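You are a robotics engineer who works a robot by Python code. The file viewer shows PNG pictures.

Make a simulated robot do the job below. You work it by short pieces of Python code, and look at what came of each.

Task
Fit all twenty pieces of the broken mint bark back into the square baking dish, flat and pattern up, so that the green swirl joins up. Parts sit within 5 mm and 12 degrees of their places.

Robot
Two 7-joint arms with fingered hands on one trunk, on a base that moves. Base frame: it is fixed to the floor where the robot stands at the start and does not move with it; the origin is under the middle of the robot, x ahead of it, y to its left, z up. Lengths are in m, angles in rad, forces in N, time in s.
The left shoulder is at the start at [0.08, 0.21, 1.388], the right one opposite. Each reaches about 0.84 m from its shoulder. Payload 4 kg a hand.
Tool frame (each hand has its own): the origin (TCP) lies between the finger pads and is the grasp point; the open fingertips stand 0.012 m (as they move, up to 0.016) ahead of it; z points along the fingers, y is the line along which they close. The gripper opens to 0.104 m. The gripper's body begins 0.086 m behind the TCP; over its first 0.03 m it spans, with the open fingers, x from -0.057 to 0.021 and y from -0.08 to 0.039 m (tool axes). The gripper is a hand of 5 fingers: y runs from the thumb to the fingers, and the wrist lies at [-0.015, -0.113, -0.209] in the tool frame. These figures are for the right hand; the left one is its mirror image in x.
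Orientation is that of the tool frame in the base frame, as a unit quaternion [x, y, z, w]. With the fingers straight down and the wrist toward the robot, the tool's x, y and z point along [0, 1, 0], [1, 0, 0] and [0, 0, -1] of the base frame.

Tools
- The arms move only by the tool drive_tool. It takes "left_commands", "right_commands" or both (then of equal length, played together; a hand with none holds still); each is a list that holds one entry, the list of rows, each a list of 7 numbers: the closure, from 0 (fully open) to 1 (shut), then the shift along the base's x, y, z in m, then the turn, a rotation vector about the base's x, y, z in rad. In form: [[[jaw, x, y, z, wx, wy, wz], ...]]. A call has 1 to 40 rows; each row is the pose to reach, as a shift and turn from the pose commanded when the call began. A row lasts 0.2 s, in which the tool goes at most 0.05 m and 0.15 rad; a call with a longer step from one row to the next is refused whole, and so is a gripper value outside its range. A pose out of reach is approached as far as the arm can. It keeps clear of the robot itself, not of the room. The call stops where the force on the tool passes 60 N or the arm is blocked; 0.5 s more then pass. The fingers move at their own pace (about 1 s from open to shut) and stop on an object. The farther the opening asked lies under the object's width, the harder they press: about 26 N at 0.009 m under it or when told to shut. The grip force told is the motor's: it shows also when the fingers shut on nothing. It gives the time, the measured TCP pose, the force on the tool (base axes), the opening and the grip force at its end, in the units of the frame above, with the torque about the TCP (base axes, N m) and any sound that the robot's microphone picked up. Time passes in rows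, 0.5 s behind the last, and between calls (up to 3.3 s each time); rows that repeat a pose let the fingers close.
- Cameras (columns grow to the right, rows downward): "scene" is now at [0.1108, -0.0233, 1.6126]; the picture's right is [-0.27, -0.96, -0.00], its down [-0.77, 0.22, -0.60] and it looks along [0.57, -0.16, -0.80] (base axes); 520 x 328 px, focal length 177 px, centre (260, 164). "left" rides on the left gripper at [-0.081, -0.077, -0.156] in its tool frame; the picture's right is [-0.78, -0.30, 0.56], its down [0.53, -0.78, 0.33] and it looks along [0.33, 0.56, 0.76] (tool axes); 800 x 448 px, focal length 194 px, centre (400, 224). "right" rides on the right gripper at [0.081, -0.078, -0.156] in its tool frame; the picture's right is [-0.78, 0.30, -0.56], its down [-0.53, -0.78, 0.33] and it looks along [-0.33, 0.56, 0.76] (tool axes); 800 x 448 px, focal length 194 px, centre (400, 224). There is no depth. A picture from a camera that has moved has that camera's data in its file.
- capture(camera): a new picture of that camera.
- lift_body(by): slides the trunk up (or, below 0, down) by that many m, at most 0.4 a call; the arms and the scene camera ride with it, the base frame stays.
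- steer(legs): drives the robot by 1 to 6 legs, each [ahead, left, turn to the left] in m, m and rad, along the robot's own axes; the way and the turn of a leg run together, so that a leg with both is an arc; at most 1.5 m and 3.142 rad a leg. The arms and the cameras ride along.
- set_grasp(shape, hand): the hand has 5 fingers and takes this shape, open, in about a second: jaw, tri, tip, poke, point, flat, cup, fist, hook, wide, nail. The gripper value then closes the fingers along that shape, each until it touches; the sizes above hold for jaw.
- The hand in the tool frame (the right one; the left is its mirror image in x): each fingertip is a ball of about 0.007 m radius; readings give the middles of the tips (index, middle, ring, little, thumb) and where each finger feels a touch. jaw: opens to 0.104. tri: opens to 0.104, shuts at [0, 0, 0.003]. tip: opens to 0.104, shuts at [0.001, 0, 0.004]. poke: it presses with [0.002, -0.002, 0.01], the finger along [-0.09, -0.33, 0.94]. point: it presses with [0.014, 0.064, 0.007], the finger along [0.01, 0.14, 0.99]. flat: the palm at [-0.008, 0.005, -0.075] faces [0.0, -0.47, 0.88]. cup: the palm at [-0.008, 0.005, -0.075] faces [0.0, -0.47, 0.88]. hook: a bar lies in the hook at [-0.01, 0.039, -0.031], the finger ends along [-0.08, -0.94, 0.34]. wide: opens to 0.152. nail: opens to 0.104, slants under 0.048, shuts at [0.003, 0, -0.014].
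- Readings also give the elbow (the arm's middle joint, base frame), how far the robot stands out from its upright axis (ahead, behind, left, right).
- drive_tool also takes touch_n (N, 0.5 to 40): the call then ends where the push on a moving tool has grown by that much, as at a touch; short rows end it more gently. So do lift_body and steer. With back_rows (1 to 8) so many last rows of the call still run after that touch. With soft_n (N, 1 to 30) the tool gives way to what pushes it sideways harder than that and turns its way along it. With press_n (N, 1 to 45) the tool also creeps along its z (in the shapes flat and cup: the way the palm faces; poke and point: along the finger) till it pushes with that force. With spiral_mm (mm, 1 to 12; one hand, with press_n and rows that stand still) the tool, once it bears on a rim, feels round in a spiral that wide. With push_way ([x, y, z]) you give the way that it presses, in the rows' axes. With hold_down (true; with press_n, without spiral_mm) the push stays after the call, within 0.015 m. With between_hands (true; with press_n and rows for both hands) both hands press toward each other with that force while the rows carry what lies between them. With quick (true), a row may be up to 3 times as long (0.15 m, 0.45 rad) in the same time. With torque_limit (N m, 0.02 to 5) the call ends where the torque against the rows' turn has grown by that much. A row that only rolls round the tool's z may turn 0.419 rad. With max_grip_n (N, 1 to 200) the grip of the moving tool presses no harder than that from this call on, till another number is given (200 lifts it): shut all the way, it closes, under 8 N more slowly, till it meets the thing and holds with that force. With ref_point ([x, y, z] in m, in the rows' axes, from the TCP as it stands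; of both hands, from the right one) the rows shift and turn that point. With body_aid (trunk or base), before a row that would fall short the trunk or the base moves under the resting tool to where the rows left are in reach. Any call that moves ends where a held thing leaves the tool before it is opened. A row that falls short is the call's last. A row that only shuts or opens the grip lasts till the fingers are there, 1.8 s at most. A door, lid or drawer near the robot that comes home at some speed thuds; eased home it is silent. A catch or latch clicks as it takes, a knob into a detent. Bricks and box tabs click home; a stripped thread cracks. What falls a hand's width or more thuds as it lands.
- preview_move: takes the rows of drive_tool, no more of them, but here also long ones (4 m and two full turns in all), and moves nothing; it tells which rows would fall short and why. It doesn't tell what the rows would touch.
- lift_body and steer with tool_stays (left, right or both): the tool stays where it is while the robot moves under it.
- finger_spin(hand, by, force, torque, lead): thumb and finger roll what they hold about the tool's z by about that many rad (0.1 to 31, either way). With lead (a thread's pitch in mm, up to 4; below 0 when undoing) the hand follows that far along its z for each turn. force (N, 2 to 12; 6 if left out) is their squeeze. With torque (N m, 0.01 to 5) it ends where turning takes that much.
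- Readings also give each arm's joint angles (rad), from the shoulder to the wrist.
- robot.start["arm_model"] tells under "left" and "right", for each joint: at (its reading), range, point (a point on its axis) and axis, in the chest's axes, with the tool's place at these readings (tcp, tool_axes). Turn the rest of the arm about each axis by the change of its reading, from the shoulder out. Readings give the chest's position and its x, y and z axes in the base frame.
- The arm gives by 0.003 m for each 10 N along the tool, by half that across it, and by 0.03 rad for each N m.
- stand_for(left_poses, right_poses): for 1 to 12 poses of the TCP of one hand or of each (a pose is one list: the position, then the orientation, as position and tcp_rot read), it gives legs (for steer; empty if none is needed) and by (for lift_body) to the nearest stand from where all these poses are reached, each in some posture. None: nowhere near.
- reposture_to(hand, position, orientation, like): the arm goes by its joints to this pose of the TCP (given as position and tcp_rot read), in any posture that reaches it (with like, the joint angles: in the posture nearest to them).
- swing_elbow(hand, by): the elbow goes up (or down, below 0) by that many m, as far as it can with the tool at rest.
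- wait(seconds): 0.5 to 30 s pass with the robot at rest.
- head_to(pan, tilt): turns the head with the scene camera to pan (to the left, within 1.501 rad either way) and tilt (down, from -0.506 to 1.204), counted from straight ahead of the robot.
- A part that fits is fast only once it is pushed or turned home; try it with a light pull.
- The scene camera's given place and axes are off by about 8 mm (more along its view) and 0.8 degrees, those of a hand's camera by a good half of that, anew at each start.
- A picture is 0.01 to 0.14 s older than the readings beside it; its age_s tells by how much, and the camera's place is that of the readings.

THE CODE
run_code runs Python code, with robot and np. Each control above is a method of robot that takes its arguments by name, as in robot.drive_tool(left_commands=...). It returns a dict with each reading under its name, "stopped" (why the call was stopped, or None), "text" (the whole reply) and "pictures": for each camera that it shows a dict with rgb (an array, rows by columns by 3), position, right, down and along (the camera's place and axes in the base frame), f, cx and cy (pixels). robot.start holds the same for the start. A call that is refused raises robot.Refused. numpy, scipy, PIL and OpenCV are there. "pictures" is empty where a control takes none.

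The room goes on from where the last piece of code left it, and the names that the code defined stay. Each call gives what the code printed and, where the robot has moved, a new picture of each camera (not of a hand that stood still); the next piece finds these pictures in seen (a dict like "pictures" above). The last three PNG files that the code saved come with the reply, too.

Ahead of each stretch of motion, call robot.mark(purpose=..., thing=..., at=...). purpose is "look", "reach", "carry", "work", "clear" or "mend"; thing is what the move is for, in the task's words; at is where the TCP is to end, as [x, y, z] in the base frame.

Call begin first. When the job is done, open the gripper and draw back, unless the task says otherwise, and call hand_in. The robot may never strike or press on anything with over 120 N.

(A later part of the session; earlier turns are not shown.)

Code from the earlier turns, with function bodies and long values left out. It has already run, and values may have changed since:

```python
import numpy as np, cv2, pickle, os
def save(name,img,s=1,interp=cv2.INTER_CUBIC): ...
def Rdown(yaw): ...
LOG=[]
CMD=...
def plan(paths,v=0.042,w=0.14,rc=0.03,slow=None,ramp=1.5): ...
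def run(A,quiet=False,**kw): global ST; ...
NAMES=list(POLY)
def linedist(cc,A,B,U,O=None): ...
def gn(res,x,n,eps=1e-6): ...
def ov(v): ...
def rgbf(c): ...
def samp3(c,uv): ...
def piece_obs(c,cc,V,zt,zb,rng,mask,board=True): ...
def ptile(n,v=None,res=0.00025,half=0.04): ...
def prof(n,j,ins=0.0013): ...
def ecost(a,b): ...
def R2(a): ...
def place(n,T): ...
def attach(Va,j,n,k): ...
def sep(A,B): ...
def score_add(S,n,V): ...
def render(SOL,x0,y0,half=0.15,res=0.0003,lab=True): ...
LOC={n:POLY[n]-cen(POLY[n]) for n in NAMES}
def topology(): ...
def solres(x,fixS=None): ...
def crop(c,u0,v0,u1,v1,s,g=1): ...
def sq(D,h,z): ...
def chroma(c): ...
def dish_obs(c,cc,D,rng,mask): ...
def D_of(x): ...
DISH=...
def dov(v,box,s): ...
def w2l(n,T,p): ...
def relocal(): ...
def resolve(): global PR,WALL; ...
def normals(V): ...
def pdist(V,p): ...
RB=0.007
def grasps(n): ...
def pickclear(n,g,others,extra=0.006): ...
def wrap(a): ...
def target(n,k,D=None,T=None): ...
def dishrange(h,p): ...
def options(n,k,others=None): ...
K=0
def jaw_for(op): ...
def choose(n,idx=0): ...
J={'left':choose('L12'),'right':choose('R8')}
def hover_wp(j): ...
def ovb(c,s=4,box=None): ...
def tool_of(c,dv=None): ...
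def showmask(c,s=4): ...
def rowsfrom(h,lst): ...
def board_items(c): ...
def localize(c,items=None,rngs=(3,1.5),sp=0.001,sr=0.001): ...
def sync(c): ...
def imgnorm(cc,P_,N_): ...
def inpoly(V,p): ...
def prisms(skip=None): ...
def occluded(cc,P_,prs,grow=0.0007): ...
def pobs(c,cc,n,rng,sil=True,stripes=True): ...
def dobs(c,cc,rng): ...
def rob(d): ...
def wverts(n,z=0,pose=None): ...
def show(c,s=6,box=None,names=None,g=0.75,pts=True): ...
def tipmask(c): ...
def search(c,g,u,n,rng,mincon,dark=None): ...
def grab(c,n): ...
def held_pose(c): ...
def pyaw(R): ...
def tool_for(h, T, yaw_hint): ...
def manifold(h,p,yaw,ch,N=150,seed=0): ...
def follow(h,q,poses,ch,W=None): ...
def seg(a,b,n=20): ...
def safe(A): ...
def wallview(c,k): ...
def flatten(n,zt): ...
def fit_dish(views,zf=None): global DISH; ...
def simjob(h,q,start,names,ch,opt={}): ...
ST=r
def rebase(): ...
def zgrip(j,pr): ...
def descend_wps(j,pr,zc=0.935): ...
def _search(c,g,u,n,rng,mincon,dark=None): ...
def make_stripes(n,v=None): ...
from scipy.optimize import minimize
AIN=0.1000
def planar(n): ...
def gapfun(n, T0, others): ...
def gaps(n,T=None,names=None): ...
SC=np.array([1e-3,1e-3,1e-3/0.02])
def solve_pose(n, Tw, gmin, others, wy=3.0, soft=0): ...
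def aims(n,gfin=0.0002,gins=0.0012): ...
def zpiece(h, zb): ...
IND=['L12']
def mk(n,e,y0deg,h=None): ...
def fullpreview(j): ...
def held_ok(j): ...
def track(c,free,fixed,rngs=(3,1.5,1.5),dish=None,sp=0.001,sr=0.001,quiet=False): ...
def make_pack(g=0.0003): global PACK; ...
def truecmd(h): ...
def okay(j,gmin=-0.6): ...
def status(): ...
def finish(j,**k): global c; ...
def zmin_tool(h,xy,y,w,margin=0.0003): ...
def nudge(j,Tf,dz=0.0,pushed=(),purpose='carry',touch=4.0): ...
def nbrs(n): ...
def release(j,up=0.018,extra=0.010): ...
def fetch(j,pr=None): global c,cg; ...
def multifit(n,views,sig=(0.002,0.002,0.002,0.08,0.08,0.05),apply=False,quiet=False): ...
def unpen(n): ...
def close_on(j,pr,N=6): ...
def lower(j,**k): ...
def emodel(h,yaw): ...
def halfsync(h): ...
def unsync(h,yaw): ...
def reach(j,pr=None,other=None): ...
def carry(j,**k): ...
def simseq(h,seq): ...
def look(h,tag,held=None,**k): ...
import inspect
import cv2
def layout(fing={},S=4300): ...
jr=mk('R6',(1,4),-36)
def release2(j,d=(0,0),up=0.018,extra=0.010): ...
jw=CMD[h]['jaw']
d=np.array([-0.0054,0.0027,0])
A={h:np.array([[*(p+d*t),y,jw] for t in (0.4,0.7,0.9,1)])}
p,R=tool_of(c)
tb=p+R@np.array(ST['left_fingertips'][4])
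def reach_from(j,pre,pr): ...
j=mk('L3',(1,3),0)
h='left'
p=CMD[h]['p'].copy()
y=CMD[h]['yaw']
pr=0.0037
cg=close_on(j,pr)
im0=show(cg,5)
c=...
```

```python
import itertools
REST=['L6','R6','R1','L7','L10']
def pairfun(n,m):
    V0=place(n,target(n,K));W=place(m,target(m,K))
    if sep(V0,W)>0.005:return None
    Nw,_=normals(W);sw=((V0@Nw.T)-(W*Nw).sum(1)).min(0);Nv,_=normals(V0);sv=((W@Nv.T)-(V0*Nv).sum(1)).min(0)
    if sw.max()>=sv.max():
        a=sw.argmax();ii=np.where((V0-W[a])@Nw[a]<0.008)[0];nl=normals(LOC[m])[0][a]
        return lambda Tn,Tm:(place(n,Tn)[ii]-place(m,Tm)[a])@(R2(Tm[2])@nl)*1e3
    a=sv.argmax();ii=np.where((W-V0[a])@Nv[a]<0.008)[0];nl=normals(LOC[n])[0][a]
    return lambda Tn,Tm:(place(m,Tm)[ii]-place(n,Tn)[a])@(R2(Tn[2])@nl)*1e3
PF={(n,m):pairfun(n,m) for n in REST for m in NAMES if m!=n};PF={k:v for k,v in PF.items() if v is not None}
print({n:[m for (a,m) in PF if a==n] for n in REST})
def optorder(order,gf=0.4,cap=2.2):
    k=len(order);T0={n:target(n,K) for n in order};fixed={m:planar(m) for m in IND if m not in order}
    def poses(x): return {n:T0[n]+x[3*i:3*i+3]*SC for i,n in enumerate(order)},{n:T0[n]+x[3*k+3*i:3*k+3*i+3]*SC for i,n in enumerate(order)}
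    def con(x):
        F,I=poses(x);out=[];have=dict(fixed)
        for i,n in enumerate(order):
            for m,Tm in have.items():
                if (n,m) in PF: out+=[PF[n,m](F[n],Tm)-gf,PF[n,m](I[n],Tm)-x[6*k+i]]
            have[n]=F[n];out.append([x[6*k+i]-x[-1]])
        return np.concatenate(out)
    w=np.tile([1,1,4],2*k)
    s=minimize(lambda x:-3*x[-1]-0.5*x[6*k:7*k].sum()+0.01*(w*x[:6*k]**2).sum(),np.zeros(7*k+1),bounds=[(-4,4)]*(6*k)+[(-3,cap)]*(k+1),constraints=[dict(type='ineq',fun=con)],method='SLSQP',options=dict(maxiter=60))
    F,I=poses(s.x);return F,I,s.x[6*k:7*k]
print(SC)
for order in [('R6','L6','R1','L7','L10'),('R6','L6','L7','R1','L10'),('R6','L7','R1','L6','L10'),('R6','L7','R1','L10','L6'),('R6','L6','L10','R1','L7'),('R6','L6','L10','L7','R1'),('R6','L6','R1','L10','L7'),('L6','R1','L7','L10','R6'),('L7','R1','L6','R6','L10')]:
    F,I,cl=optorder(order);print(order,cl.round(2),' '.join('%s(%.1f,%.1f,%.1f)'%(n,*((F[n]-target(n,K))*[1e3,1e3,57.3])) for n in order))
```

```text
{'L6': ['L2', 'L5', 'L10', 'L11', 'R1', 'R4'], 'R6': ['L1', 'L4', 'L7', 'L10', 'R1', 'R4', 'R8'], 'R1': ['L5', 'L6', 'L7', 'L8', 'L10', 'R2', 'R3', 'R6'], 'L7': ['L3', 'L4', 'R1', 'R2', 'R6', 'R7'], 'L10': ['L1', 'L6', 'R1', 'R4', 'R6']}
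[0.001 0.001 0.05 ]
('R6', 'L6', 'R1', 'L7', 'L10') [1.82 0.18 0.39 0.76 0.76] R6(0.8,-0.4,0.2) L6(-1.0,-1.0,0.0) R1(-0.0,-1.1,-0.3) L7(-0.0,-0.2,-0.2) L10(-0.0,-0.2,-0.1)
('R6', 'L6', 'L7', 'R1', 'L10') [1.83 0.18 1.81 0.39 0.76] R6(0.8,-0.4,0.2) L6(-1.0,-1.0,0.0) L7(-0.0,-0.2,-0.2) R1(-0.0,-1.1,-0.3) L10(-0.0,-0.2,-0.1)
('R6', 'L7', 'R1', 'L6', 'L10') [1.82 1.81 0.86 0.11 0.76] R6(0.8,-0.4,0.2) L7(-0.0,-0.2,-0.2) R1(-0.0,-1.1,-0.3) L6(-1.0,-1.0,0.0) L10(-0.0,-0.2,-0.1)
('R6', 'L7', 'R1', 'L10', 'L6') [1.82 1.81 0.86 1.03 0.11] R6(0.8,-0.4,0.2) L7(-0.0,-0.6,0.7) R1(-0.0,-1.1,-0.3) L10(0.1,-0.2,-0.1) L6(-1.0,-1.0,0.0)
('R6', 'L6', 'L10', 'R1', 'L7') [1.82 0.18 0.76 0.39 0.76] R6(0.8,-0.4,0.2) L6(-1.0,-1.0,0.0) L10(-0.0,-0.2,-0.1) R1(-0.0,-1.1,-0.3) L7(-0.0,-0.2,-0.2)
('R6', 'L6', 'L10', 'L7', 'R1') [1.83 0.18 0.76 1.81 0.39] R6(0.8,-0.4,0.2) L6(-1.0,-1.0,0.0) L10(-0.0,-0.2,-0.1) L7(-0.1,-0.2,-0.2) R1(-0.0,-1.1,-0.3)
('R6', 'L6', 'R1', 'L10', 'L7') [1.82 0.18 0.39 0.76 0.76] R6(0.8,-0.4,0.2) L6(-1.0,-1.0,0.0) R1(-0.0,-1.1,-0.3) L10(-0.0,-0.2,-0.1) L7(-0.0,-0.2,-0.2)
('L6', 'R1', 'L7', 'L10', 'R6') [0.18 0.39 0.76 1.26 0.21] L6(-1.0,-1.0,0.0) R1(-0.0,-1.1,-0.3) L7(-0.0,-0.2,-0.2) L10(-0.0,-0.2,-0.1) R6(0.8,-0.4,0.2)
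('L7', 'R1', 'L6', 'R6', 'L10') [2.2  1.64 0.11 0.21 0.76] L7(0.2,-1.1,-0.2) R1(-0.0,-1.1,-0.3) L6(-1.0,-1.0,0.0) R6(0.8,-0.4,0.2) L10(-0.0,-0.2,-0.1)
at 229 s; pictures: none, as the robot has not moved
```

```python
F,I,cl=optorder(('R6','L6','R1','L7','L10'),gf=0.2);print(cl)
def layout2(P,S=7000,ctr=(0.012,0.005)):
    im=np.full((1200,1300,3),255,np.uint8)
    def px(p): 
        d=np.atleast_2d(p)[:,:2]-DISH['c']-ctr;return np.round(np.stack([650-d[:,1]*S,600-d[:,0]*S],1)*16).astype(np.int32)
    for a in(AIN,DISH['b']):cv2.polylines(im,[px(DISH['c']+np.array([[a,a],[a,-a],[-a,-a],[-a,a]])@R2(DISH['yaw']).T)],True,(0,0,0),1,cv2.LINE_AA,4)
    for n in NAMES:
        T=P[n] if n in P else planar(n) if n in IND else None
        if T is None:continue
        V=place(n,T);cv2.fillPoly(im,[px(V)],(215,190,170) if n in IND else (190,200,240),cv2.LINE_AA,4)
        cv2.putText(im,n,tuple(map(int,px(T)[0]/16+[-18,6])),0,0.7,(0,0,0),2)
    return im
save('a.png',layout2(F))
for n in ['L9','L11','L5','L8','L12','L2','R3','R2']:print(n,gaps(n))
```

```text
[1.82191073 0.16669867 0.18888012 0.66098637 0.65613336]
L9 {'w0': [0.8, 1.2], 'w1': [0.1, 0.1], 'L11': [-0.9, -0.6], 'L2': [1.3, 2.3]}
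L11 {'w1': [-0.5, -0.3], 'L9': [-0.9, -0.6], 'L5': [1.2, 1.6], 'L2': [0.8, 1.2]}
L5 {'w1': [0.7, 1.1], 'L11': [1.2, 1.6], 'L8': [1.4, 2.2]}
L8 {'w1': [-0.3, 0.8], 'L12': [1.2, 2.8], 'L5': [1.4, 2.2], 'R3': [0.8, 1.8]}
L12 {'w1': [0.1, 0.6], 'w2': [-0.1, 0.1], 'L8': [1.2, 2.8], 'R3': [-0.3, -0.2]}
L2 {'w0': [0.6, 0.7], 'L9': [1.3, 2.3], 'L11': [0.8, 1.2], 'R4': [0.7, 0.8]}
R3 {'w2': [-0.0, 0.1], 'L12': [-0.3, -0.2], 'L8': [0.8, 1.8], 'R2': [0.5, 0.7]}
R2 {'w2': [-0.1, 0.2], 'R3': [0.5, 0.7], 'R7': [2.4, 4.0]}
at 229 s; pictures: a.png
```

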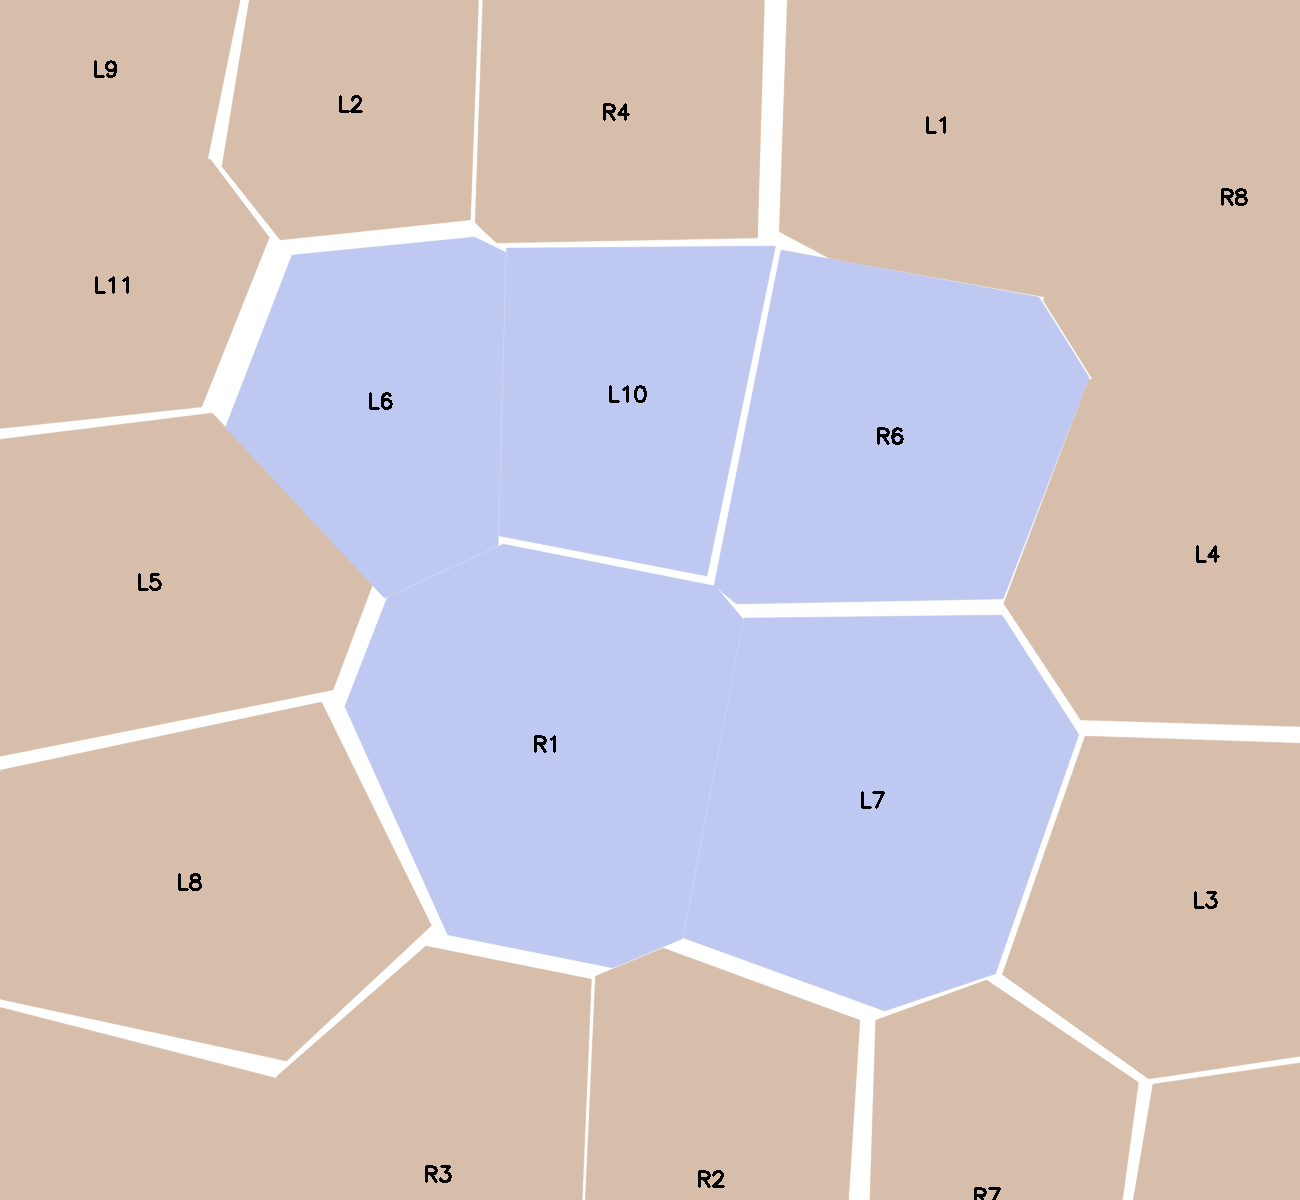

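```python
for (n,m),f in PF.items():
    if n in('L6','R1'):print(n,m,f(target(n,K),target(m,K)).round(1),f(target(n,K),planar(m) if m in IND else target(m,K)).round(1))
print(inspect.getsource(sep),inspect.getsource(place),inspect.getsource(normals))
for n in REST:
    a=aims(n,0.0001,0.003);print(n,a[2:],((a[1]-target(n,K))*[1e3,1e3,57.3]).round(1),gaps(n,a[1]))
```

```text
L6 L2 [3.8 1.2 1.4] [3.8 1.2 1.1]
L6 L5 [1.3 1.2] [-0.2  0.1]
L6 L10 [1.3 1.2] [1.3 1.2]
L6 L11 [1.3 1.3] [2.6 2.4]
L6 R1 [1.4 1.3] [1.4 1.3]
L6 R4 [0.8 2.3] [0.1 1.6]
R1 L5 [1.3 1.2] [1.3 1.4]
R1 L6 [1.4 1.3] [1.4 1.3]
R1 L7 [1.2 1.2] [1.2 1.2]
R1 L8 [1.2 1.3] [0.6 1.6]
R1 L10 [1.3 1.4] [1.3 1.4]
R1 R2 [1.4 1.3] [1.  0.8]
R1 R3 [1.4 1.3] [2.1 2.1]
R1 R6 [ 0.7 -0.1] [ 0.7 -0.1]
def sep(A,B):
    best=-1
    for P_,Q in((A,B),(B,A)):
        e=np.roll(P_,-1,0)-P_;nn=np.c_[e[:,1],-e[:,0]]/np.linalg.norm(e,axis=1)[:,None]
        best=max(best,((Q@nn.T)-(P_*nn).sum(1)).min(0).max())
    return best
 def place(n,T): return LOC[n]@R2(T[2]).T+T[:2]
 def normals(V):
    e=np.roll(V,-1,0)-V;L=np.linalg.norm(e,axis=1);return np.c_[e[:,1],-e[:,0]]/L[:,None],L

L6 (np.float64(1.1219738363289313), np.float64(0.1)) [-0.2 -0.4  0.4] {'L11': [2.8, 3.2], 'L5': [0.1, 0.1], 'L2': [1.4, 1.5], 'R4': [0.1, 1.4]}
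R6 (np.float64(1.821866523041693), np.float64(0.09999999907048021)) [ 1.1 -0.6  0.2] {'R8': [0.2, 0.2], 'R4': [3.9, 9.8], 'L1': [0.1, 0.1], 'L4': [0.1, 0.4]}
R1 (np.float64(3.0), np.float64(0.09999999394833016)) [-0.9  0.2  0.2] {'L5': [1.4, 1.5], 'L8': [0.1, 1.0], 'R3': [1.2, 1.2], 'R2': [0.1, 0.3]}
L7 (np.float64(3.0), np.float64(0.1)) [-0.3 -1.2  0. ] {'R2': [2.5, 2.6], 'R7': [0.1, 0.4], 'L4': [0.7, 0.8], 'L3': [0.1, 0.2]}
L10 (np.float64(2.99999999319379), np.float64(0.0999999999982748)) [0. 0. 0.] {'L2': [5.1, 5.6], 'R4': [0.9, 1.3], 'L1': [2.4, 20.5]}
at 229 s; pictures: none, as the robot has not moved
```

```python
from scipy.optimize import least_squares
TG={n:target(n,K) for n in NAMES};PV={n:place(n,TG[n]) for n in NAMES}
ED=[]
for n in NAMES:
    V=PV[n];N,L=normals(V)
    for i in range(len(V)):
        mid=(V[i]+V[(i+1)%len(V)])/2+N[i]*0.003;ds={m:pdist(PV[m],mid) for m in NAMES if m!=n};m=min(ds,key=ds.get)
        if np.abs((mid-DISH['c'])@R2(DISH['yaw'])).max()>AIN:m=None
        ED.append((n,i,m,L[i]))
ix={n:i for i,n in enumerate(NAMES)}
def vres(x,det=False):
    S=x[:40].reshape(20,2)*1e-3+np.array([TG[n][:2] for n in NAMES]);D=x[40:100].reshape(20,3);g=x[100];out=[];dd=[]
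    P={n:place(n,TG[n]+D[ix[n]]*[1e-3,1e-3,0.02]) for n in NAMES}
    for n,i,m,L in ED:
        V=P[n];E=np.array([V[i],V[(i+1)%len(V)]])
        if m is None:r=(x[101]-np.abs((E-DISH['c'])@R2(DISH['yaw'])).max(1)*1e3)
        else:
            u=S[ix[m]]-S[ix[n]];u/=np.linalg.norm(u);r=((S[ix[m]]+S[ix[n]])/2-E)@u*1e3-g/2
        out+=list(r*(1 if L>0.012 else 0.2));dd.append((n,i,m,round(L*1e3),r.round(1).tolist()))
    if det:return dd,S,P
    return np.r_[out,D.ravel()*0.3,x[:40]*0.002]
s=least_squares(vres,np.r_[np.zeros(100),1.25,99.8],loss='soft_l1',f_scale=0.2);dd,SEED,PVf=vres(s.x,True)
print('gap',s.x[100:],'rms long',np.sqrt(np.mean([np.square(d[4]).mean() for d in dd if d[3]>12])),'pose shifts',np.abs(s.x[40:100]).max())
print([d for d in dd if d[3]<=12]);print([d for d in dd if d[3]>12 and np.abs(d[4]).max()>0.3])
```

```text
gap [ 1.26961899 99.54347539] rms long 0.08460434230488473 pose shifts 0.21480553186841655
[('L1', 2, 'R6', 8, [2.4, -0.0]), ('L6', 3, 'R4', 5, [-0.4, 0.9]), ('R1', 1, 'R6', 6, [0.2, -0.0]), ('R1', 7, 'R2', 11, [0.2, 0.2]), ('R2', 2, 'R1', 10, [0.1, 0.0]), ('R4', 0, 'L6', 4, [0.2, 0.0]), ('R6', 5, 'R1', 4, [-1.5, -0.9])]
[('L9', 3, 'L2', 26, [0.6, -0.2])]
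at 229 s; pictures: none, as the robot has not moved
```

```python
def clip(V,u,d):
    out=[]
    for a,b in zip(V,np.roll(V,-1,0)):
        fa,fb=a@u-d,b@u-d
        if fa<=0:out.append(a)
        if fa*fb<0:out.append(a+(b-a)*fa/(fa-fb))
    return np.array(out)
CELL={}
for n in NAMES:
    a=s.x[101]*1e-3;V=DISH['c']+np.array([[-a,-a],[a,-a],[a,a],[-a,a]])@R2(DISH['yaw']).T
    for m in NAMES:
        if m==n:continue
        u=SEED[ix[m]]-SEED[ix[n]];u/=np.linalg.norm(u);V=clip(V,u,(SEED[ix[m]]+SEED[ix[n]])/2@u-s.x[100]*5e-4)
    T=TG[n]+s.x[40:100].reshape(20,3)[ix[n]]*[1e-3,1e-3,0.02];CELL[n]=(V-T[:2])@R2(T[2])
    d=np.linalg.norm(CELL[n][:,None]-LOC[n][None],axis=2)
    if d.min(0).max()>0.0005 or d.min(1).max()>0.0005:print(n,len(CELL[n]),len(LOC[n]),(d.min(0)*1e3).round(1),(d.min(1)*1e3).round(1))
LOC_old=dict(LOC)
for n in['R6','L6','R1','R4','L10','L7']:
    if len(CELL[n])==len(LOC[n]):
        d=np.linalg.norm(CELL[n][:,None]-LOC[n][None],axis=2);k=d.argmin(0)
        if len(set(k))==len(k):print(n,'shift',((CELL[n][k]-LOC[n])*1e3).round(1).tolist())
```

```text
L1 5 5 [0.1 0.1 1.5 6.4 0. ] [0.1 0.1 1.5 2.8 0. ]
L6 6 6 [0.1 0.1 0.1 0.4 1.3 0. ] [1.3 0.  0.1 0.1 0.1 0.4]
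L7 6 6 [0.1 0.1 0.5 0.  0.1 0.1] [0.  0.1 0.1 0.1 0.1 0.5]
L9 4 4 [0.3 0.2 0.2 0.6] [0.3 0.2 0.2 0.6]
L10 5 4 [0.  0.1 1.1 0. ] [1.1 1.1 0.  0.  0.1]
R6 6 6 [1.2 0.1 0.1 0.  0.  1.9] [0.  0.  1.9 1.2 0.1 0.1]
R6 shift [[-1.2, 0.4], [0.1, 0.1], [0.0, -0.1], [-0.0, -0.0], [0.0, -0.0], [-0.9, -1.6]]
L6 shift [[-0.0, -0.1], [-0.1, 0.0], [0.1, -0.0], [-0.3, 0.4], [-0.8, -1.1], [-0.0, 0.0]]
R1 shift [[0.3, -0.0], [-0.3, 0.1], [-0.1, -0.0], [-0.1, -0.1], [0.1, -0.0], [-0.1, 0.0], [0.1, -0.0], [0.1, 0.2]]
R4 shift [[-0.3, 0.0], [-0.1, -0.0], [-0.0, -0.0], [0.0, -0.1], [0.1, 0.1]]
L7 shift [[0.1, 0.0], [-0.1, -0.1], [-0.1, 0.5], [0.0, -0.0], [-0.0, -0.1], [-0.1, 0.0]]
at 229 s; pictures: none, as the robot has not moved
```

```python
for n in['R6','L6','L7','R4','R1']:
    d=np.linalg.norm(CELL[n][:,None]-LOC[n][None],axis=2);LOC[n]=CELL[n][d.argmin(0)]
print([(g['e'],round(g['wedge']),round(g['w']*1e3),round(g['marg']*1e3),round(g['s']*1e3)) for g in grasps('L6')])
print([(g['e'],round(g['wedge']),round(g['w']*1e3),round(g['marg']*1e3),round(g['s']*1e3)) for g in grasps('R1')])
print([(g['e'],round(g['wedge']),round(g['w']*1e3),round(g['marg']*1e3),round(g['s']*1e3)) for g in grasps('L7')])
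for n in ['L6','R1','L7']:
    for g in grasps(n):
        V=LOC[n];N,L=normals(V);o=[]
        for sg,i in zip((1,-1),g['e']):
            q=g['mid']+sg*g['d']*(g['w']/2+RB);e=(V[(i+1)%len(V)]-V[i])/L[i];t=(q-V[i])@e;o.append((round(t*1e3,1),round((L[i]-t)*1e3,1)))
        print(n,g['e'],'contact from the edge ends',o)
simseq('left',[('L6',(2,5),38),('L7',(0,3),-74),('L10',(0,2),-26)])
simseq('left',[('L6',(1,4),-26),('L7',(0,3),-74),('L10',(0,2),-26)])
print(aims('R6',0.0001,0.002)[2:])
```

```text
[((1, 4), 19, 48, 7, 0), ((2, 5), 20, 37, 8, 0)]
[((2, 6), 0, 56, 9, 0), ((0, 4), 11, 52, 7, 4)]
[((0, 3), 9, 48, 17, 0), ((1, 5), 20, 54, 7, -2), ((2, 5), 17, 54, 7, 3)]
L6 (1, 4) contact from the edge ends [(np.float64(7.7), np.float64(10.1)), (np.float64(20.1), np.float64(7.4))]
L6 (2, 5) contact from the edge ends [(np.float64(17.1), np.float64(24.3)), (np.float64(18.2), np.float64(8.0))]
R1 (2, 6) contact from the edge ends [(np.float64(18.5), np.float64(12.4)), (np.float64(9.1), np.float64(15.2))]
R1 (0, 4) contact from the edge ends [(np.float64(26.0), np.float64(20.9)), (np.float64(9.5), np.float64(7.0))]
L7 (0, 3) contact from the edge ends [(np.float64(20.5), np.float64(26.0)), (np.float64(19.4), np.float64(16.8))]
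L7 (1, 5) contact from the edge ends [(np.float64(22.8), np.float64(7.1)), (np.float64(14.7), np.float64(22.0))]
L7 (2, 5) contact from the edge ends [(np.float64(7.1), np.float64(10.0)), (np.float64(18.8), np.float64(17.9))]
   L6 38>79 fail 0 elbow [ 0.11  0.16 -0.3 ] margins [0.86 1.79 0.54 0.05] [-0.9  0.6  0.4  1.2 -0.9 -1.9  1.7]
   L7 -74>-105 fail 0 elbow [ 0.13  0.13 -0.28] margins [0.94 1.8  0.62 0.02] [-0.2  0.4 -0.3  1.4  0.8 -1.7 -1.2]
   L10 -26>-5 fail 0 elbow [ 0.02  0.19 -0.29] margins [1.28 2.08 0.47 0.2 ] [-0.2  0.3 -0.5  1.7 -0.2 -1.4  0.6]

   L6 -26>15 fail 0 elbow [ 0.1   0.16 -0.29] margins [0.87 1.61 0.52 0.25] [-1.   0.3  0.4  1.7 -0.6 -1.4  0.7]
   L7 -74>-105 fail 0 elbow [ 0.1   0.17 -0.3 ] margins [0.91 1.77 0.67 0.02] [-0.2  0.4 -0.3  1.4  0.8 -1.7 -1.2]
   L10 -26>-5 fail 0 elbow [ 0.02  0.19 -0.29] margins [1.28 2.08 0.47 0.2 ] [-0.2  0.3 -0.5  1.7 -0.2 -1.4  0.6]

(np.float64(1.8301215023879005), np.float64(0.09999999677934442))
at 229 s; pictures: none, as the robot has not moved
```

```python
jl=mk('L6',(1,4),-26);assert fullpreview(jl);reach(jl,0.0033)
j=jr;h='right';assert fullpreview(j)
cg=close_on(j,0.0038);im0=show(cg,5);c=cg
if held_ok(j): c=carry(j);held_ok(j)
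save('a.png',np.hstack([im0,show(c,5)]));status();print(gaps('R6'))
```

```text
L6 (1, 4) wedge 19 w 48 yaw -26>15 clear 28 | every row is in reach | limit j6 0.24 end [-1.   0.2  0.4  1.6 -0.6 -1.4  0.8]
L t 233.9 p [0.644  0.1133 0.8887] err mm [-0.9  1.3  2.2] yaw -25.6 (cmd -25.7) tilt [-0.3 -0. ] F [0.0, 0.0, 1.0] open 0.0612 grip 0.2 elb z 1.0203 stop: None
    ["left joints allow a turn about the tool's z of: [0.873, -4.363]"]
R6 (1, 4) wedge 10 w 44 yaw -36>74 clear 134 | every row is in reach | limit j6 0.30 end [-0.8  0.4  0.9  1.5  0.3 -1.6 -1.3]
   sync right [-0.5   0.48 -0.48] yaw -0.10 tilt [ 0.22 -0.07]
   off grasp mm [ 0.5 -0.5  1.7]
R t 235.3 p [ 0.727  -0.6591  0.8879] err mm [-0.1 -1.1  1. ] yaw -36.3 (cmd -36.2) tilt [ 0.2 -0.1] F [0.2, 0.0, 0.0] open 0.0393 grip 6.0 elb z 1.0476 stop: None
    ['right_touch: [[-0.0001, 0.0215, 0.0045], -, -, -, [-0.001, -0.0231, 0.0031]]', "right joints allow a turn about the tool's z of: [2.443, -2.618]"]
   tips [0.0005, 0.0259, 0.0047] [-0.0003, -0.0288, 0.002]
  view 110 dv [0.2 0.1 0.1] sd [0.95 0.95 0.31] R6:121/0.09
     R6 moved mm [-1.56 -1.21 -0.  ] deg [ 0.   -0.    0.26]
   sync right [-0.75 -1.6  -0.33] yaw -0.11 tilt [ 0.15 -0.04]
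   in hand [-0.9  0.6  0.4]
   protrusion 3.5
   hold: opening-width -4.6 OK
R t 239.4 p [ 0.6727 -0.2907  0.9126] err mm [-0.7  1.1  1.4] yaw 73.4 (cmd 73.3) tilt [0.  0.2] F [0.4, -0.1, -0.6] open 0.0383 grip 6.1 elb z 1.029 stop: None
    ['right_touch: [[0.0001, 0.0211, 0.0032], -, -, -, [-0.0007, -0.0231, 0.0042]]', "right joints allow a turn about the tool's z of: [4.189, -0.873]"]
   elbow [0.37, -0.3753, 1.029] [-0.817, 0.417, 0.866, 1.555, 0.312, -1.646, -1.26]
  view 111 dv [-0.4 -1.3 -0.3] sd [0.12 0.07 0.09] L9:13/0.14 L12:70/0.09 L11:71/0.08 L5:126/0.05 L8:120/0.09 L2:14/0.17 R8:48/0.05 R5:82/0.12 R3:144/0.06 R2:147/0.10 R7:75/0.14 L4:133/0.16 L3:130/0.21 R6:113/0.07 L6:116/0.08 L7:185/0.13 L10:114/0.07 dish:119/0.46
     R6 moved mm [-0.13 -0.13  0.06] deg [ 0.78  0.17 -0.33]
   sync right [-0.32 -0.77  0.46] yaw 0.10 tilt [0.15 0.12]
   off its aim [-0.2 -1.2 -0.3]
   in hand [-0.7  0.5  0.6]
   turned in hand [-0.7  0.4  0.4] tilt [-0.  -0.7]
   hold: opening-width -5.6 OK
   in dish: L9(-0.6,0.5,0) L12(-0.4,0.1,-0) L11(1.3,0.8,-0) L5(1.3,-0.4,0) L8(0.6,0.1,2) L2(-0.3,0.1,1) R8(-0.1,-0.1,0) R5(0.5,0.1,-1) R3(-0.3,1.8,-0) R2(-0.4,2.5,-0) R7(0.1,0.5,1) R4(-0.3,0.6,1) L1(-0.2,-1.3,0) L4(1.4,0.2,0) L3(0.1,-0.1,-0)
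{'R8': [1.5, 1.5], 'R4': [3.6, 9.6], 'L1': [1.5, 1.7], 'L4': [0.4, 0.6]}
at 239 s; pictures: scene, right, left, a.png
```

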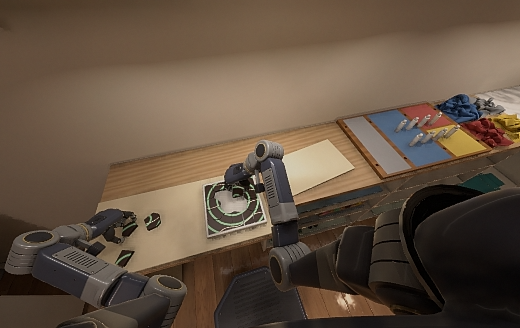

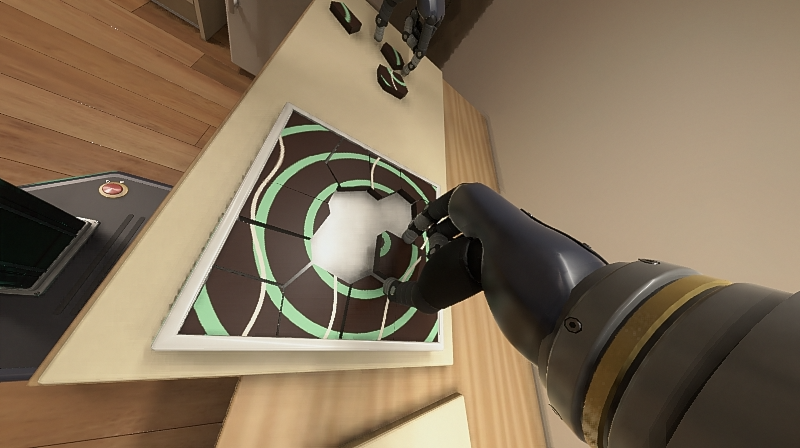

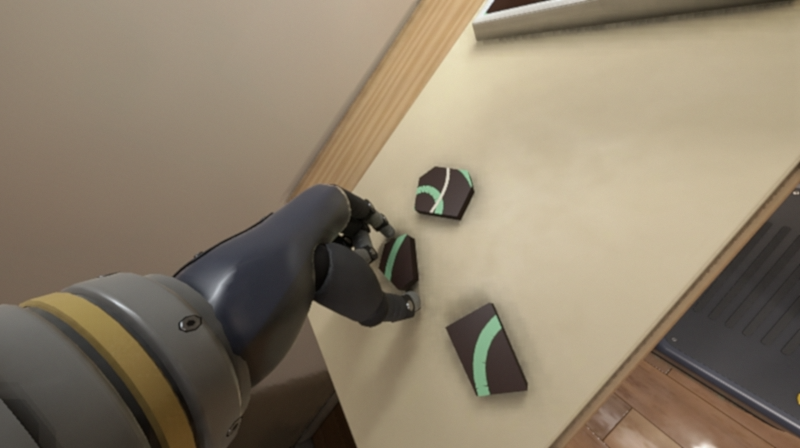

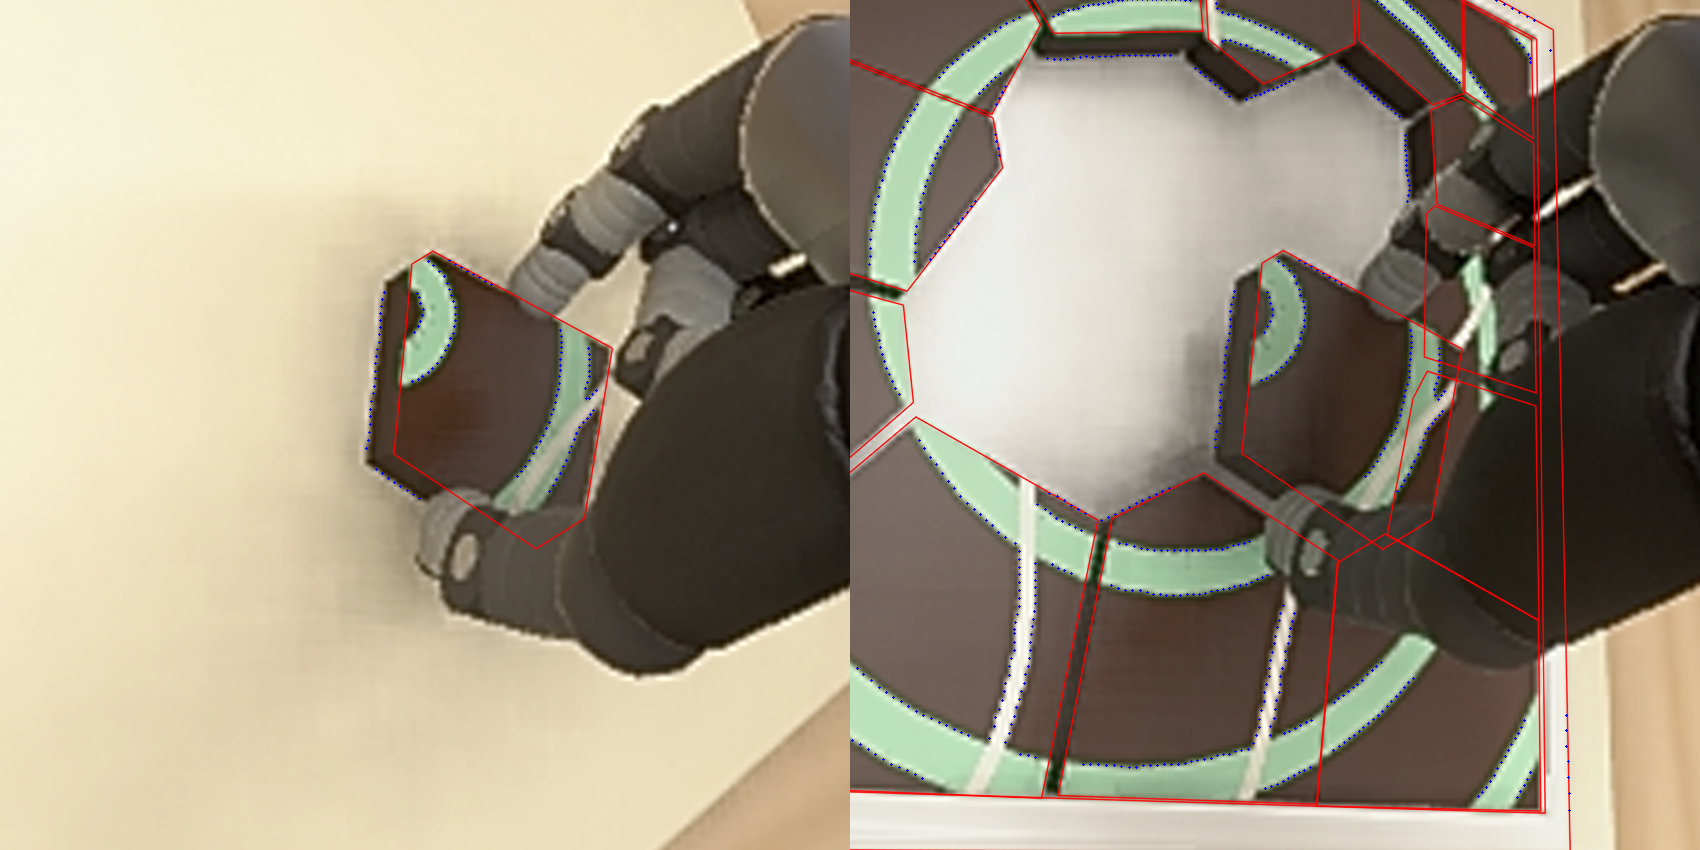

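```python
done=finish(j,gfin=-0.0001,gins=0.0015,margin=0.0004,pushed=['L4']);multifit('R6',[len(LOG)-1])
```

```text
clear in 1.50 fin -0.10 correction [0.3 1. ] 0.3 deg slide [ 1.2 -1.9] z 0.9041 depth under tops 2.2
R t 241.0 p [ 0.6753 -0.291   0.9058] err mm [0.7 2.5 1.7] yaw 73.4 (cmd 73.5) tilt [0.  0.1] F [-0.6, 0.2, 0.3] open 0.0383 grip 6.0 elb z 1.0298 stop: None
    ['right_touch: [[-0.0002, 0.0204, 0.0042], -, -, -, [0.0005, -0.0231, 0.0044]]', "right joints allow a turn about the tool's z of: [4.189, -0.873]"]
  view 112 dv [-0.7 -0.5 -0.4] sd [0.11 0.07 0.09] L4:127/0.14 L9:14/0.06 L12:70/0.08 L11:72/0.15 L5:127/0.06 L8:120/0.08 L2:15/0.09 R8:48/0.06 R5:82/0.11 R3:144/0.05 R2:147/0.10 R7:75/0.14 L3:130/0.24 R6:113/0.07 L6:116/0.07 L7:186/0.14 L10:104/0.06 dish:142/0.50
     R6 moved mm [ 0.02 -0.01  0.09] deg [0.87 0.23 0.05]
   sync right [0.61 1.32 0.21] yaw -0.03 tilt [0.08 0.06]
   off its aim [ 0.3  0.2 -0.5]
   in hand [-0.7  0.5  0.6]
   turned in hand [-0.8  0.5 -0. ] tilt [ 0.1 -0.8]
   gaps {'R8': [0.7, 0.8], 'R4': [2.8, 8.8], 'L1': [-0.4, -0.3], 'L4': [1.6, 1.7]} bottom 0.8919
   check: gap -0.4 tilt 0.8 bottom 0.8923 OK
R t 243.4 p [ 0.6745 -0.2914  0.9228] err mm [-0.7  0.8  0.5] yaw 73.6 (cmd 73.4) tilt [0.  0.1] F [-0.1, 0.3, 0.5] open 0.0539 grip 0.0 elb z 1.0326 stop: None
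    ["right joints allow a turn about the tool's z of: [4.189, -0.698]"]
  view 113 dv [ 0.2 -1.   0.4] sd [0.12 0.07 0.1 ] R6:130/0.07 L9:13/0.05 L12:70/0.08 L11:72/0.12 L5:126/0.05 L8:120/0.08 L2:19/0.08 R8:42/0.04 R5:85/0.09 R3:144/0.05 R2:147/0.07 R7:75/0.13 R4:31/0.05 L1:10/0.03 L4:132/0.11 L3:130/0.20 L6:121/0.10 L7:189/0.11 L10:133/0.08 dish:141/0.53
     R6 moved mm [0.09 0.44 0.  ] deg [ 0.   -0.    0.13]
   sync right [-0.67 -0.11 -0.44] yaw 0.01 tilt [0.03 0.05]
   off its aim [-0.6 -0.5 -1.1]
   gaps {'R8': [1.0, 1.1], 'R4': [2.3, 8.3], 'L1': [-0.2, -0.2], 'L4': [2.1, 2.1]}
   in dish: L9(-0.6,0.5,0) L12(-0.4,0.1,-0) L11(1.4,0.8,-0) L5(1.4,-0.4,0) L8(0.6,0.1,2) L2(-0.4,0.1,1) R8(-0.1,-0.0,0) R5(0.6,0.1,-1) R3(-0.2,1.8,-0) R2(-0.3,2.7,-1) R7(0.1,0.5,1) R4(-0.3,0.8,1) L1(-0.0,-1.4,0) L4(1.4,0.2,-0) L3(0.2,-0.2,-0) R6(1.9,0.9,0)
   R6  off [1.8 0.8] 0.2 deg top +0.1 tilt [-0.1 -0.1] sd z 0.37 tilt 0.7 [(113, 130, 0.07)]
at 243 s; pictures: scene, right, a.png
```

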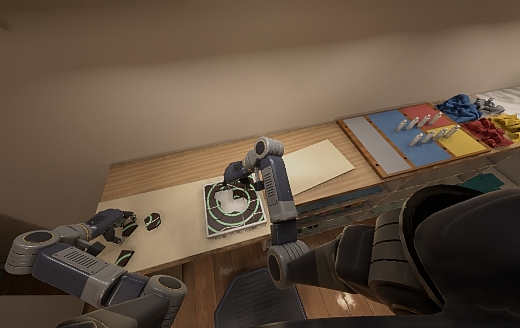

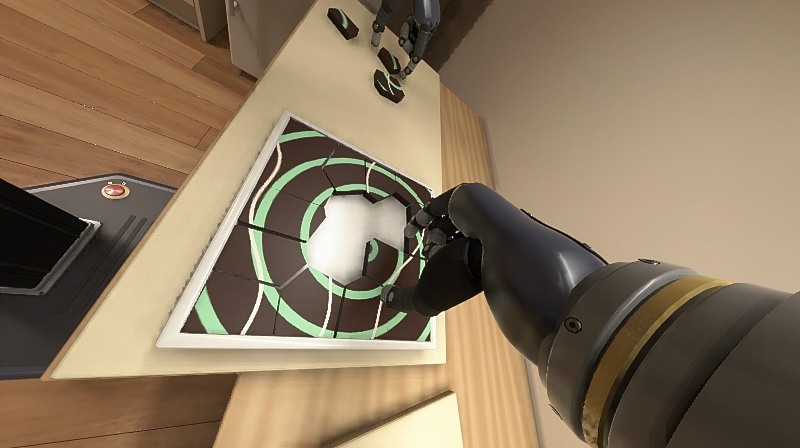

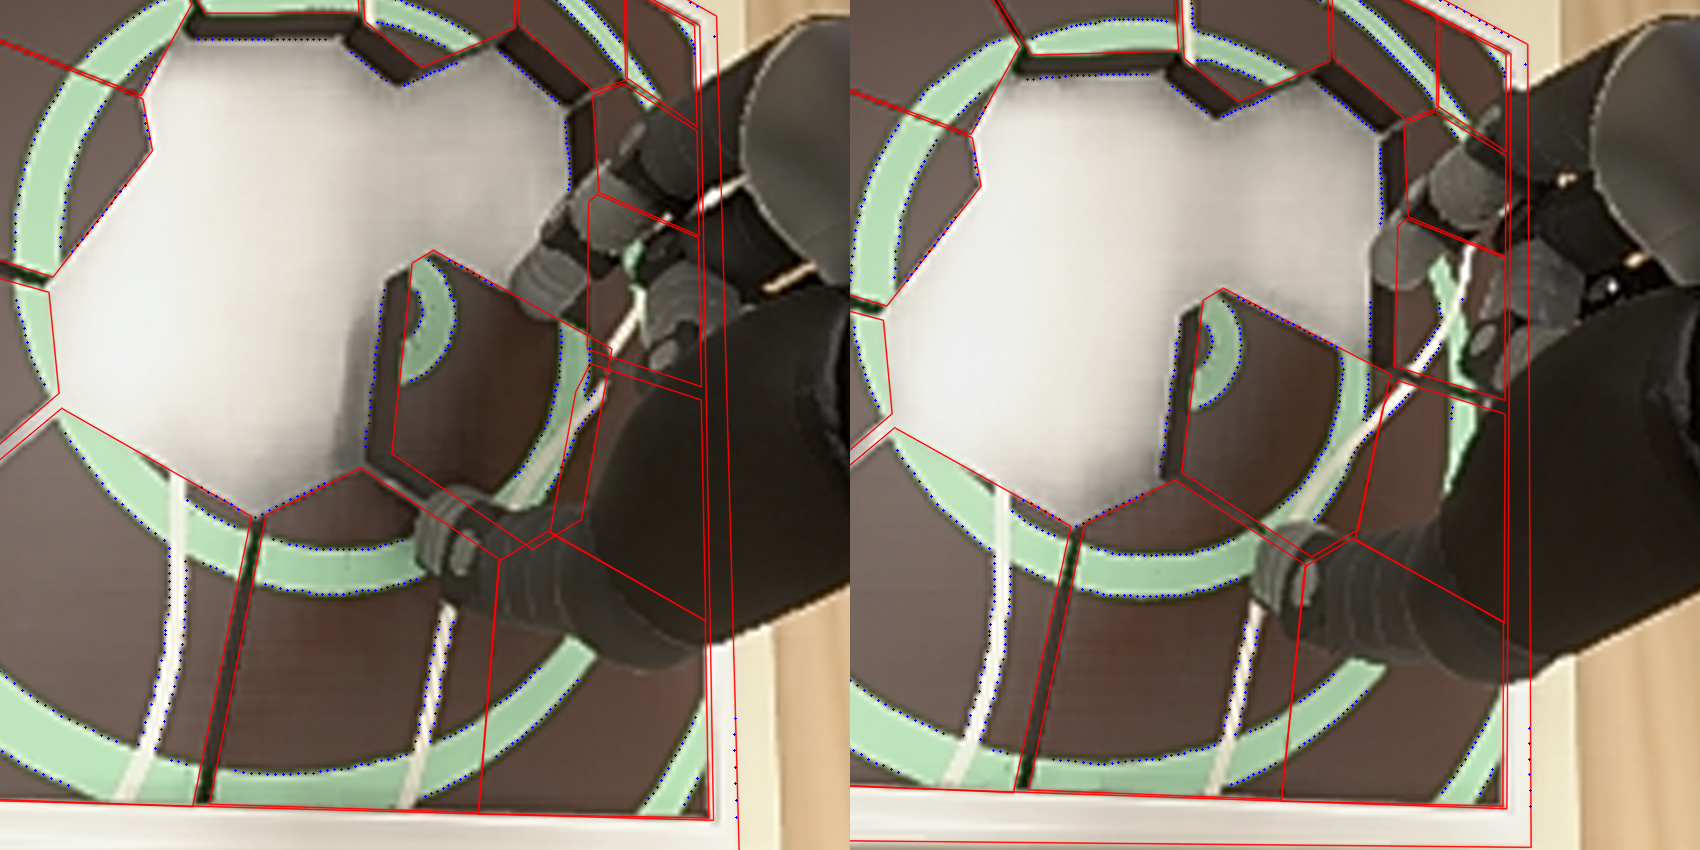

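```python
def grasp_s(n,e,s):
    V=LOC[n];N,L=normals(V);i,k=e;d=N[i]-N[k];d/=np.linalg.norm(d);u=np.array([-d[1],d[0]])
    ci=s*u+d*((V[i]-s*u)@N[i])/(d@N[i]);cj=s*u+d*((V[k]-s*u)@N[k])/(d@N[k]);bi=ci+RB*N[i];bj=cj+RB*N[k]
    print('   contacts from the edge ends',[(round(np.linalg.norm(c_-V[a])*1e3,1),round(np.linalg.norm(c_-V[(a+1)%len(V)])*1e3,1)) for c_,a in((ci,i),(cj,k))])
    return dict(e=e,wedge=np.degrees(np.arccos(-N[i]@N[k])),s=s,d=d,mid=(bi+bj)/2,w=np.linalg.norm(bi-bj)-2*RB)
jr=mk('R1',(0,4),-112);jr['g']=grasp_s('R1',(0,4),np.sign(jr['g']['s'])*0.002);T=planar('R1');jr['xy']=T[:2]+R2(T[2])@jr['g']['mid'];jr['jaw']=jaw_for(jr['g']['w']+0.012)
assert fullpreview(jr);reach(jr)
def truegaps(n,T,oth=None):
    V=place(n,T);oth=oth or {m:planar(m) for m in IND if m!=n}
    return {m:round(sep(V,place(m,Tm))*1e3,1) for m,Tm in oth.items() if sep(V,place(m,Tm))<0.005}
TN=target('L6',K)
for d in[(-2,-4),(-2.5,-5),(-3,-6),(-3.5,-6),(-4,-1.5),(-2.8,-0.4),(0.2,2.4)]:print(d,truegaps('L6',TN+np.r_[np.array(d)*1e-3,0]))
```

```text
contacts from the edge ends [(np.float64(23.5), np.float64(23.4)), (np.float64(12.0), np.float64(4.6))]
R1 (0, 4) wedge 11 w 53 yaw -112>74 clear 442 | every row is in reach | limit j6 0.14 end [-1.1  0.3  0.9  1.6  0.3 -1.5 -1.1]
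R t 249.1 p [ 0.6556 -0.4784  0.8865] err mm [-0.6 -0.3  0.8] yaw -111.8 (cmd -112.1) tilt [-0.1 -0.1] F [0.2, -0.1, -0.5] open 0.0661 grip 0.0 elb z 1.061 stop: None
    ["right joints allow a turn about the tool's z of: [1.571, -3.142]"]
(-2, -4) {'L5': np.float64(1.5), 'L2': np.float64(3.3), 'R4': np.float64(-0.2)}
(-2.5, -5) {'L5': np.float64(1.9), 'L2': np.float64(3.9), 'R4': np.float64(0.4)}
(-3, -6) {'L5': np.float64(2.3), 'L2': np.float64(4.5), 'R4': np.float64(0.9)}
(-3.5, -6) {'L5': np.float64(2.0), 'R4': np.float64(1.4)}
(-4, -1.5) {'L5': np.float64(-1.6), 'R4': np.float64(2.4)}
(-2.8, -0.4) {'L11': np.float64(3.9), 'L5': np.float64(-1.6), 'L2': np.float64(3.7), 'R4': np.float64(2.2)}
(0.2, 2.4) {'L11': np.float64(0.1), 'L5': np.float64(-1.7), 'L2': np.float64(0.5), 'R4': np.float64(1.8)}
at 249 s; pictures: scene, right
```

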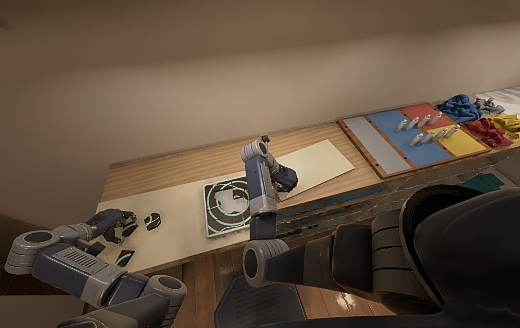

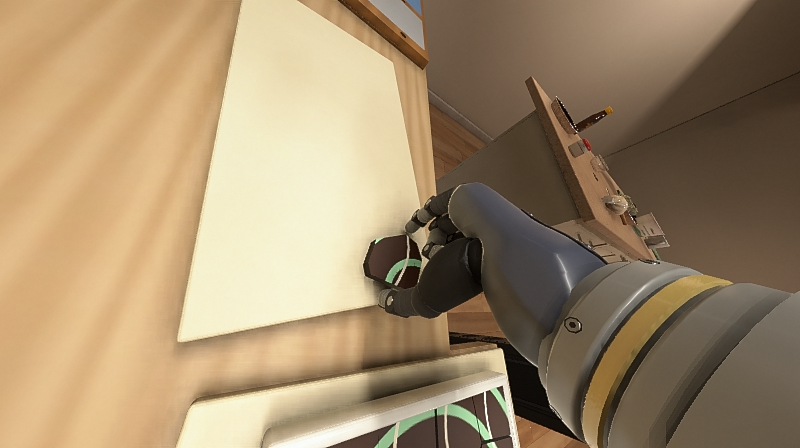

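```python
j=jl;h='left';print(fullpreview(j))
print(ST['right_elbow'],ST['right_joint angles'])
pr_,Rr=np.array(ST['right_position']),Rdown(CMD['right']['yaw']);wr=pr_+Rr@[-0.015,-0.113,-0.209];el=np.array(ST['right_elbow'])
def dseg(p,a,b):t=np.clip((p-a)@(b-a)/((b-a)@(b-a)),0,1);return np.linalg.norm(a+t*(b-a)-p)
for z in(0.905,0.932):
    pl=np.r_[TN[:2]+[-0.003,-0.006],z];Rl=Rdown(j['y1']);cam=pl+Rl@[-0.081,-0.077,-0.156];wl=pl+Rl@[0.015,-0.113,-0.209]
    print(cam.round(3),wr.round(3),'camera to right forearm axis %.3f'%dseg(cam,wr,el),'wrist to it %.3f'%dseg(wl,wr,el),'camera to right hand axis %.3f'%dseg(cam,wr,pr_))
```

```text
L6 (1, 4) wedge 19 w 48 yaw -26>15 clear 28 | every row is in reach | limit j6 0.24 end [-1.   0.2  0.4  1.6 -0.5 -1.4  0.8]
True
[0.3892, -0.3167, 1.061] [-0.942, 0.627, 1.126, 1.34, -1.197, -1.772, 1.735]
[ 0.626 -0.323  1.061] [ 0.684 -0.368  1.096] camera to right forearm axis 0.043 wrist to it 0.111 camera to right hand axis 0.080
[ 0.626 -0.323  1.088] [ 0.684 -0.368  1.096] camera to right forearm axis 0.034 wrist to it 0.122 camera to right hand axis 0.074
at 249 s; pictures: scene
```

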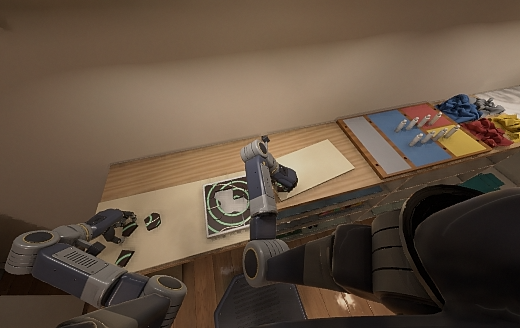

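```python
cgl=close_on(jl,0.0034);okl=held_ok(jl)
cgr=close_on(jr,0.0036);okr=held_ok(jr)
save('a.png',np.hstack([show(cgl,5),show(cgr,5)]))
```

```text
sync left [-1.21  0.8  -0.33] yaw 0.12 tilt [-0.15  0.05]
   off grasp mm [ 1.2 -0.8  0.8]
L t 250.4 p [0.645  0.1116 0.8884] err mm [ 0.1 -0.4  1.4] yaw -25.6 (cmd -25.6) tilt [-0.3 -0. ] F [-0.4, 0.4, 0.3] open 0.0433 grip 6.0 elb z 1.0176 stop: None
    ['left_touch: [[0.0002, 0.0226, 0.0041], -, -, -, [0.0012, -0.0263, 0.0036]]', "left joints allow a turn about the tool's z of: [0.873, -4.363]"]
   tips [0.0007, 0.0273, 0.0041] [0.0004, -0.0315, 0.0031]
  view 115 dv [ 0. -0.  0.] sd [0.13 0.13 0.09] L6:100/0.05 L7:190/0.09 L10:147/0.10 L9:6/0.12
   sync left [0.74 0.3  0.1 ] yaw -0.02 tilt [-0.15 -0.04]
   in hand [0.7 0.9 1.3]
   protrusion 3.5
   hold: opening-width -4.5 OK
   sync right [2.   0.26 0.1 ] yaw 0.37 tilt [-0.28 -0.05]
   off grasp mm [-2.  -0.3  0.9]
R t 251.7 p [ 0.6535 -0.4777  0.8875] err mm [-2.7  0.4  0.8] yaw -111.7 (cmd -111.7) tilt [-0.1 -0.1] F [0.2, -0.9, 0.8] open 0.0482 grip 6.3 elb z 1.0579 stop: None
    ['left_touch: [[0.0016, 0.0234, 0.0036], -, -, -, [0.0011, -0.0246, 0.004]]', 'right_touch: [[0.001, 0.0238, 0.0038], -, -, -, [0.0012, -0.0292, 0.0025]]', "right joints allow a turn about the tool's z of: [1.571, -3.142]"]
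   tips [0.0004, 0.0288, 0.0043] [0.0002, -0.0357, 0.0031]
  view 117 dv [ 2.   0.8 -0.2] sd [0.2  0.21 0.24] R1:166/0.08 R5:90/0.07 L4:34/0.13 L3:75/0.15
     R1 moved mm [0.22 0.82 0.  ] deg [-0.    0.   -0.05]
   sync right [-0.88 -0.23  0.22] yaw -0.05 tilt [-0.28 -0.07]
   in hand [ 3.3 -4.3  0.8]
   protrusion 3.8
   hold: opening-width -4.6 OK
at 252 s; pictures: scene, right, left, a.png
```

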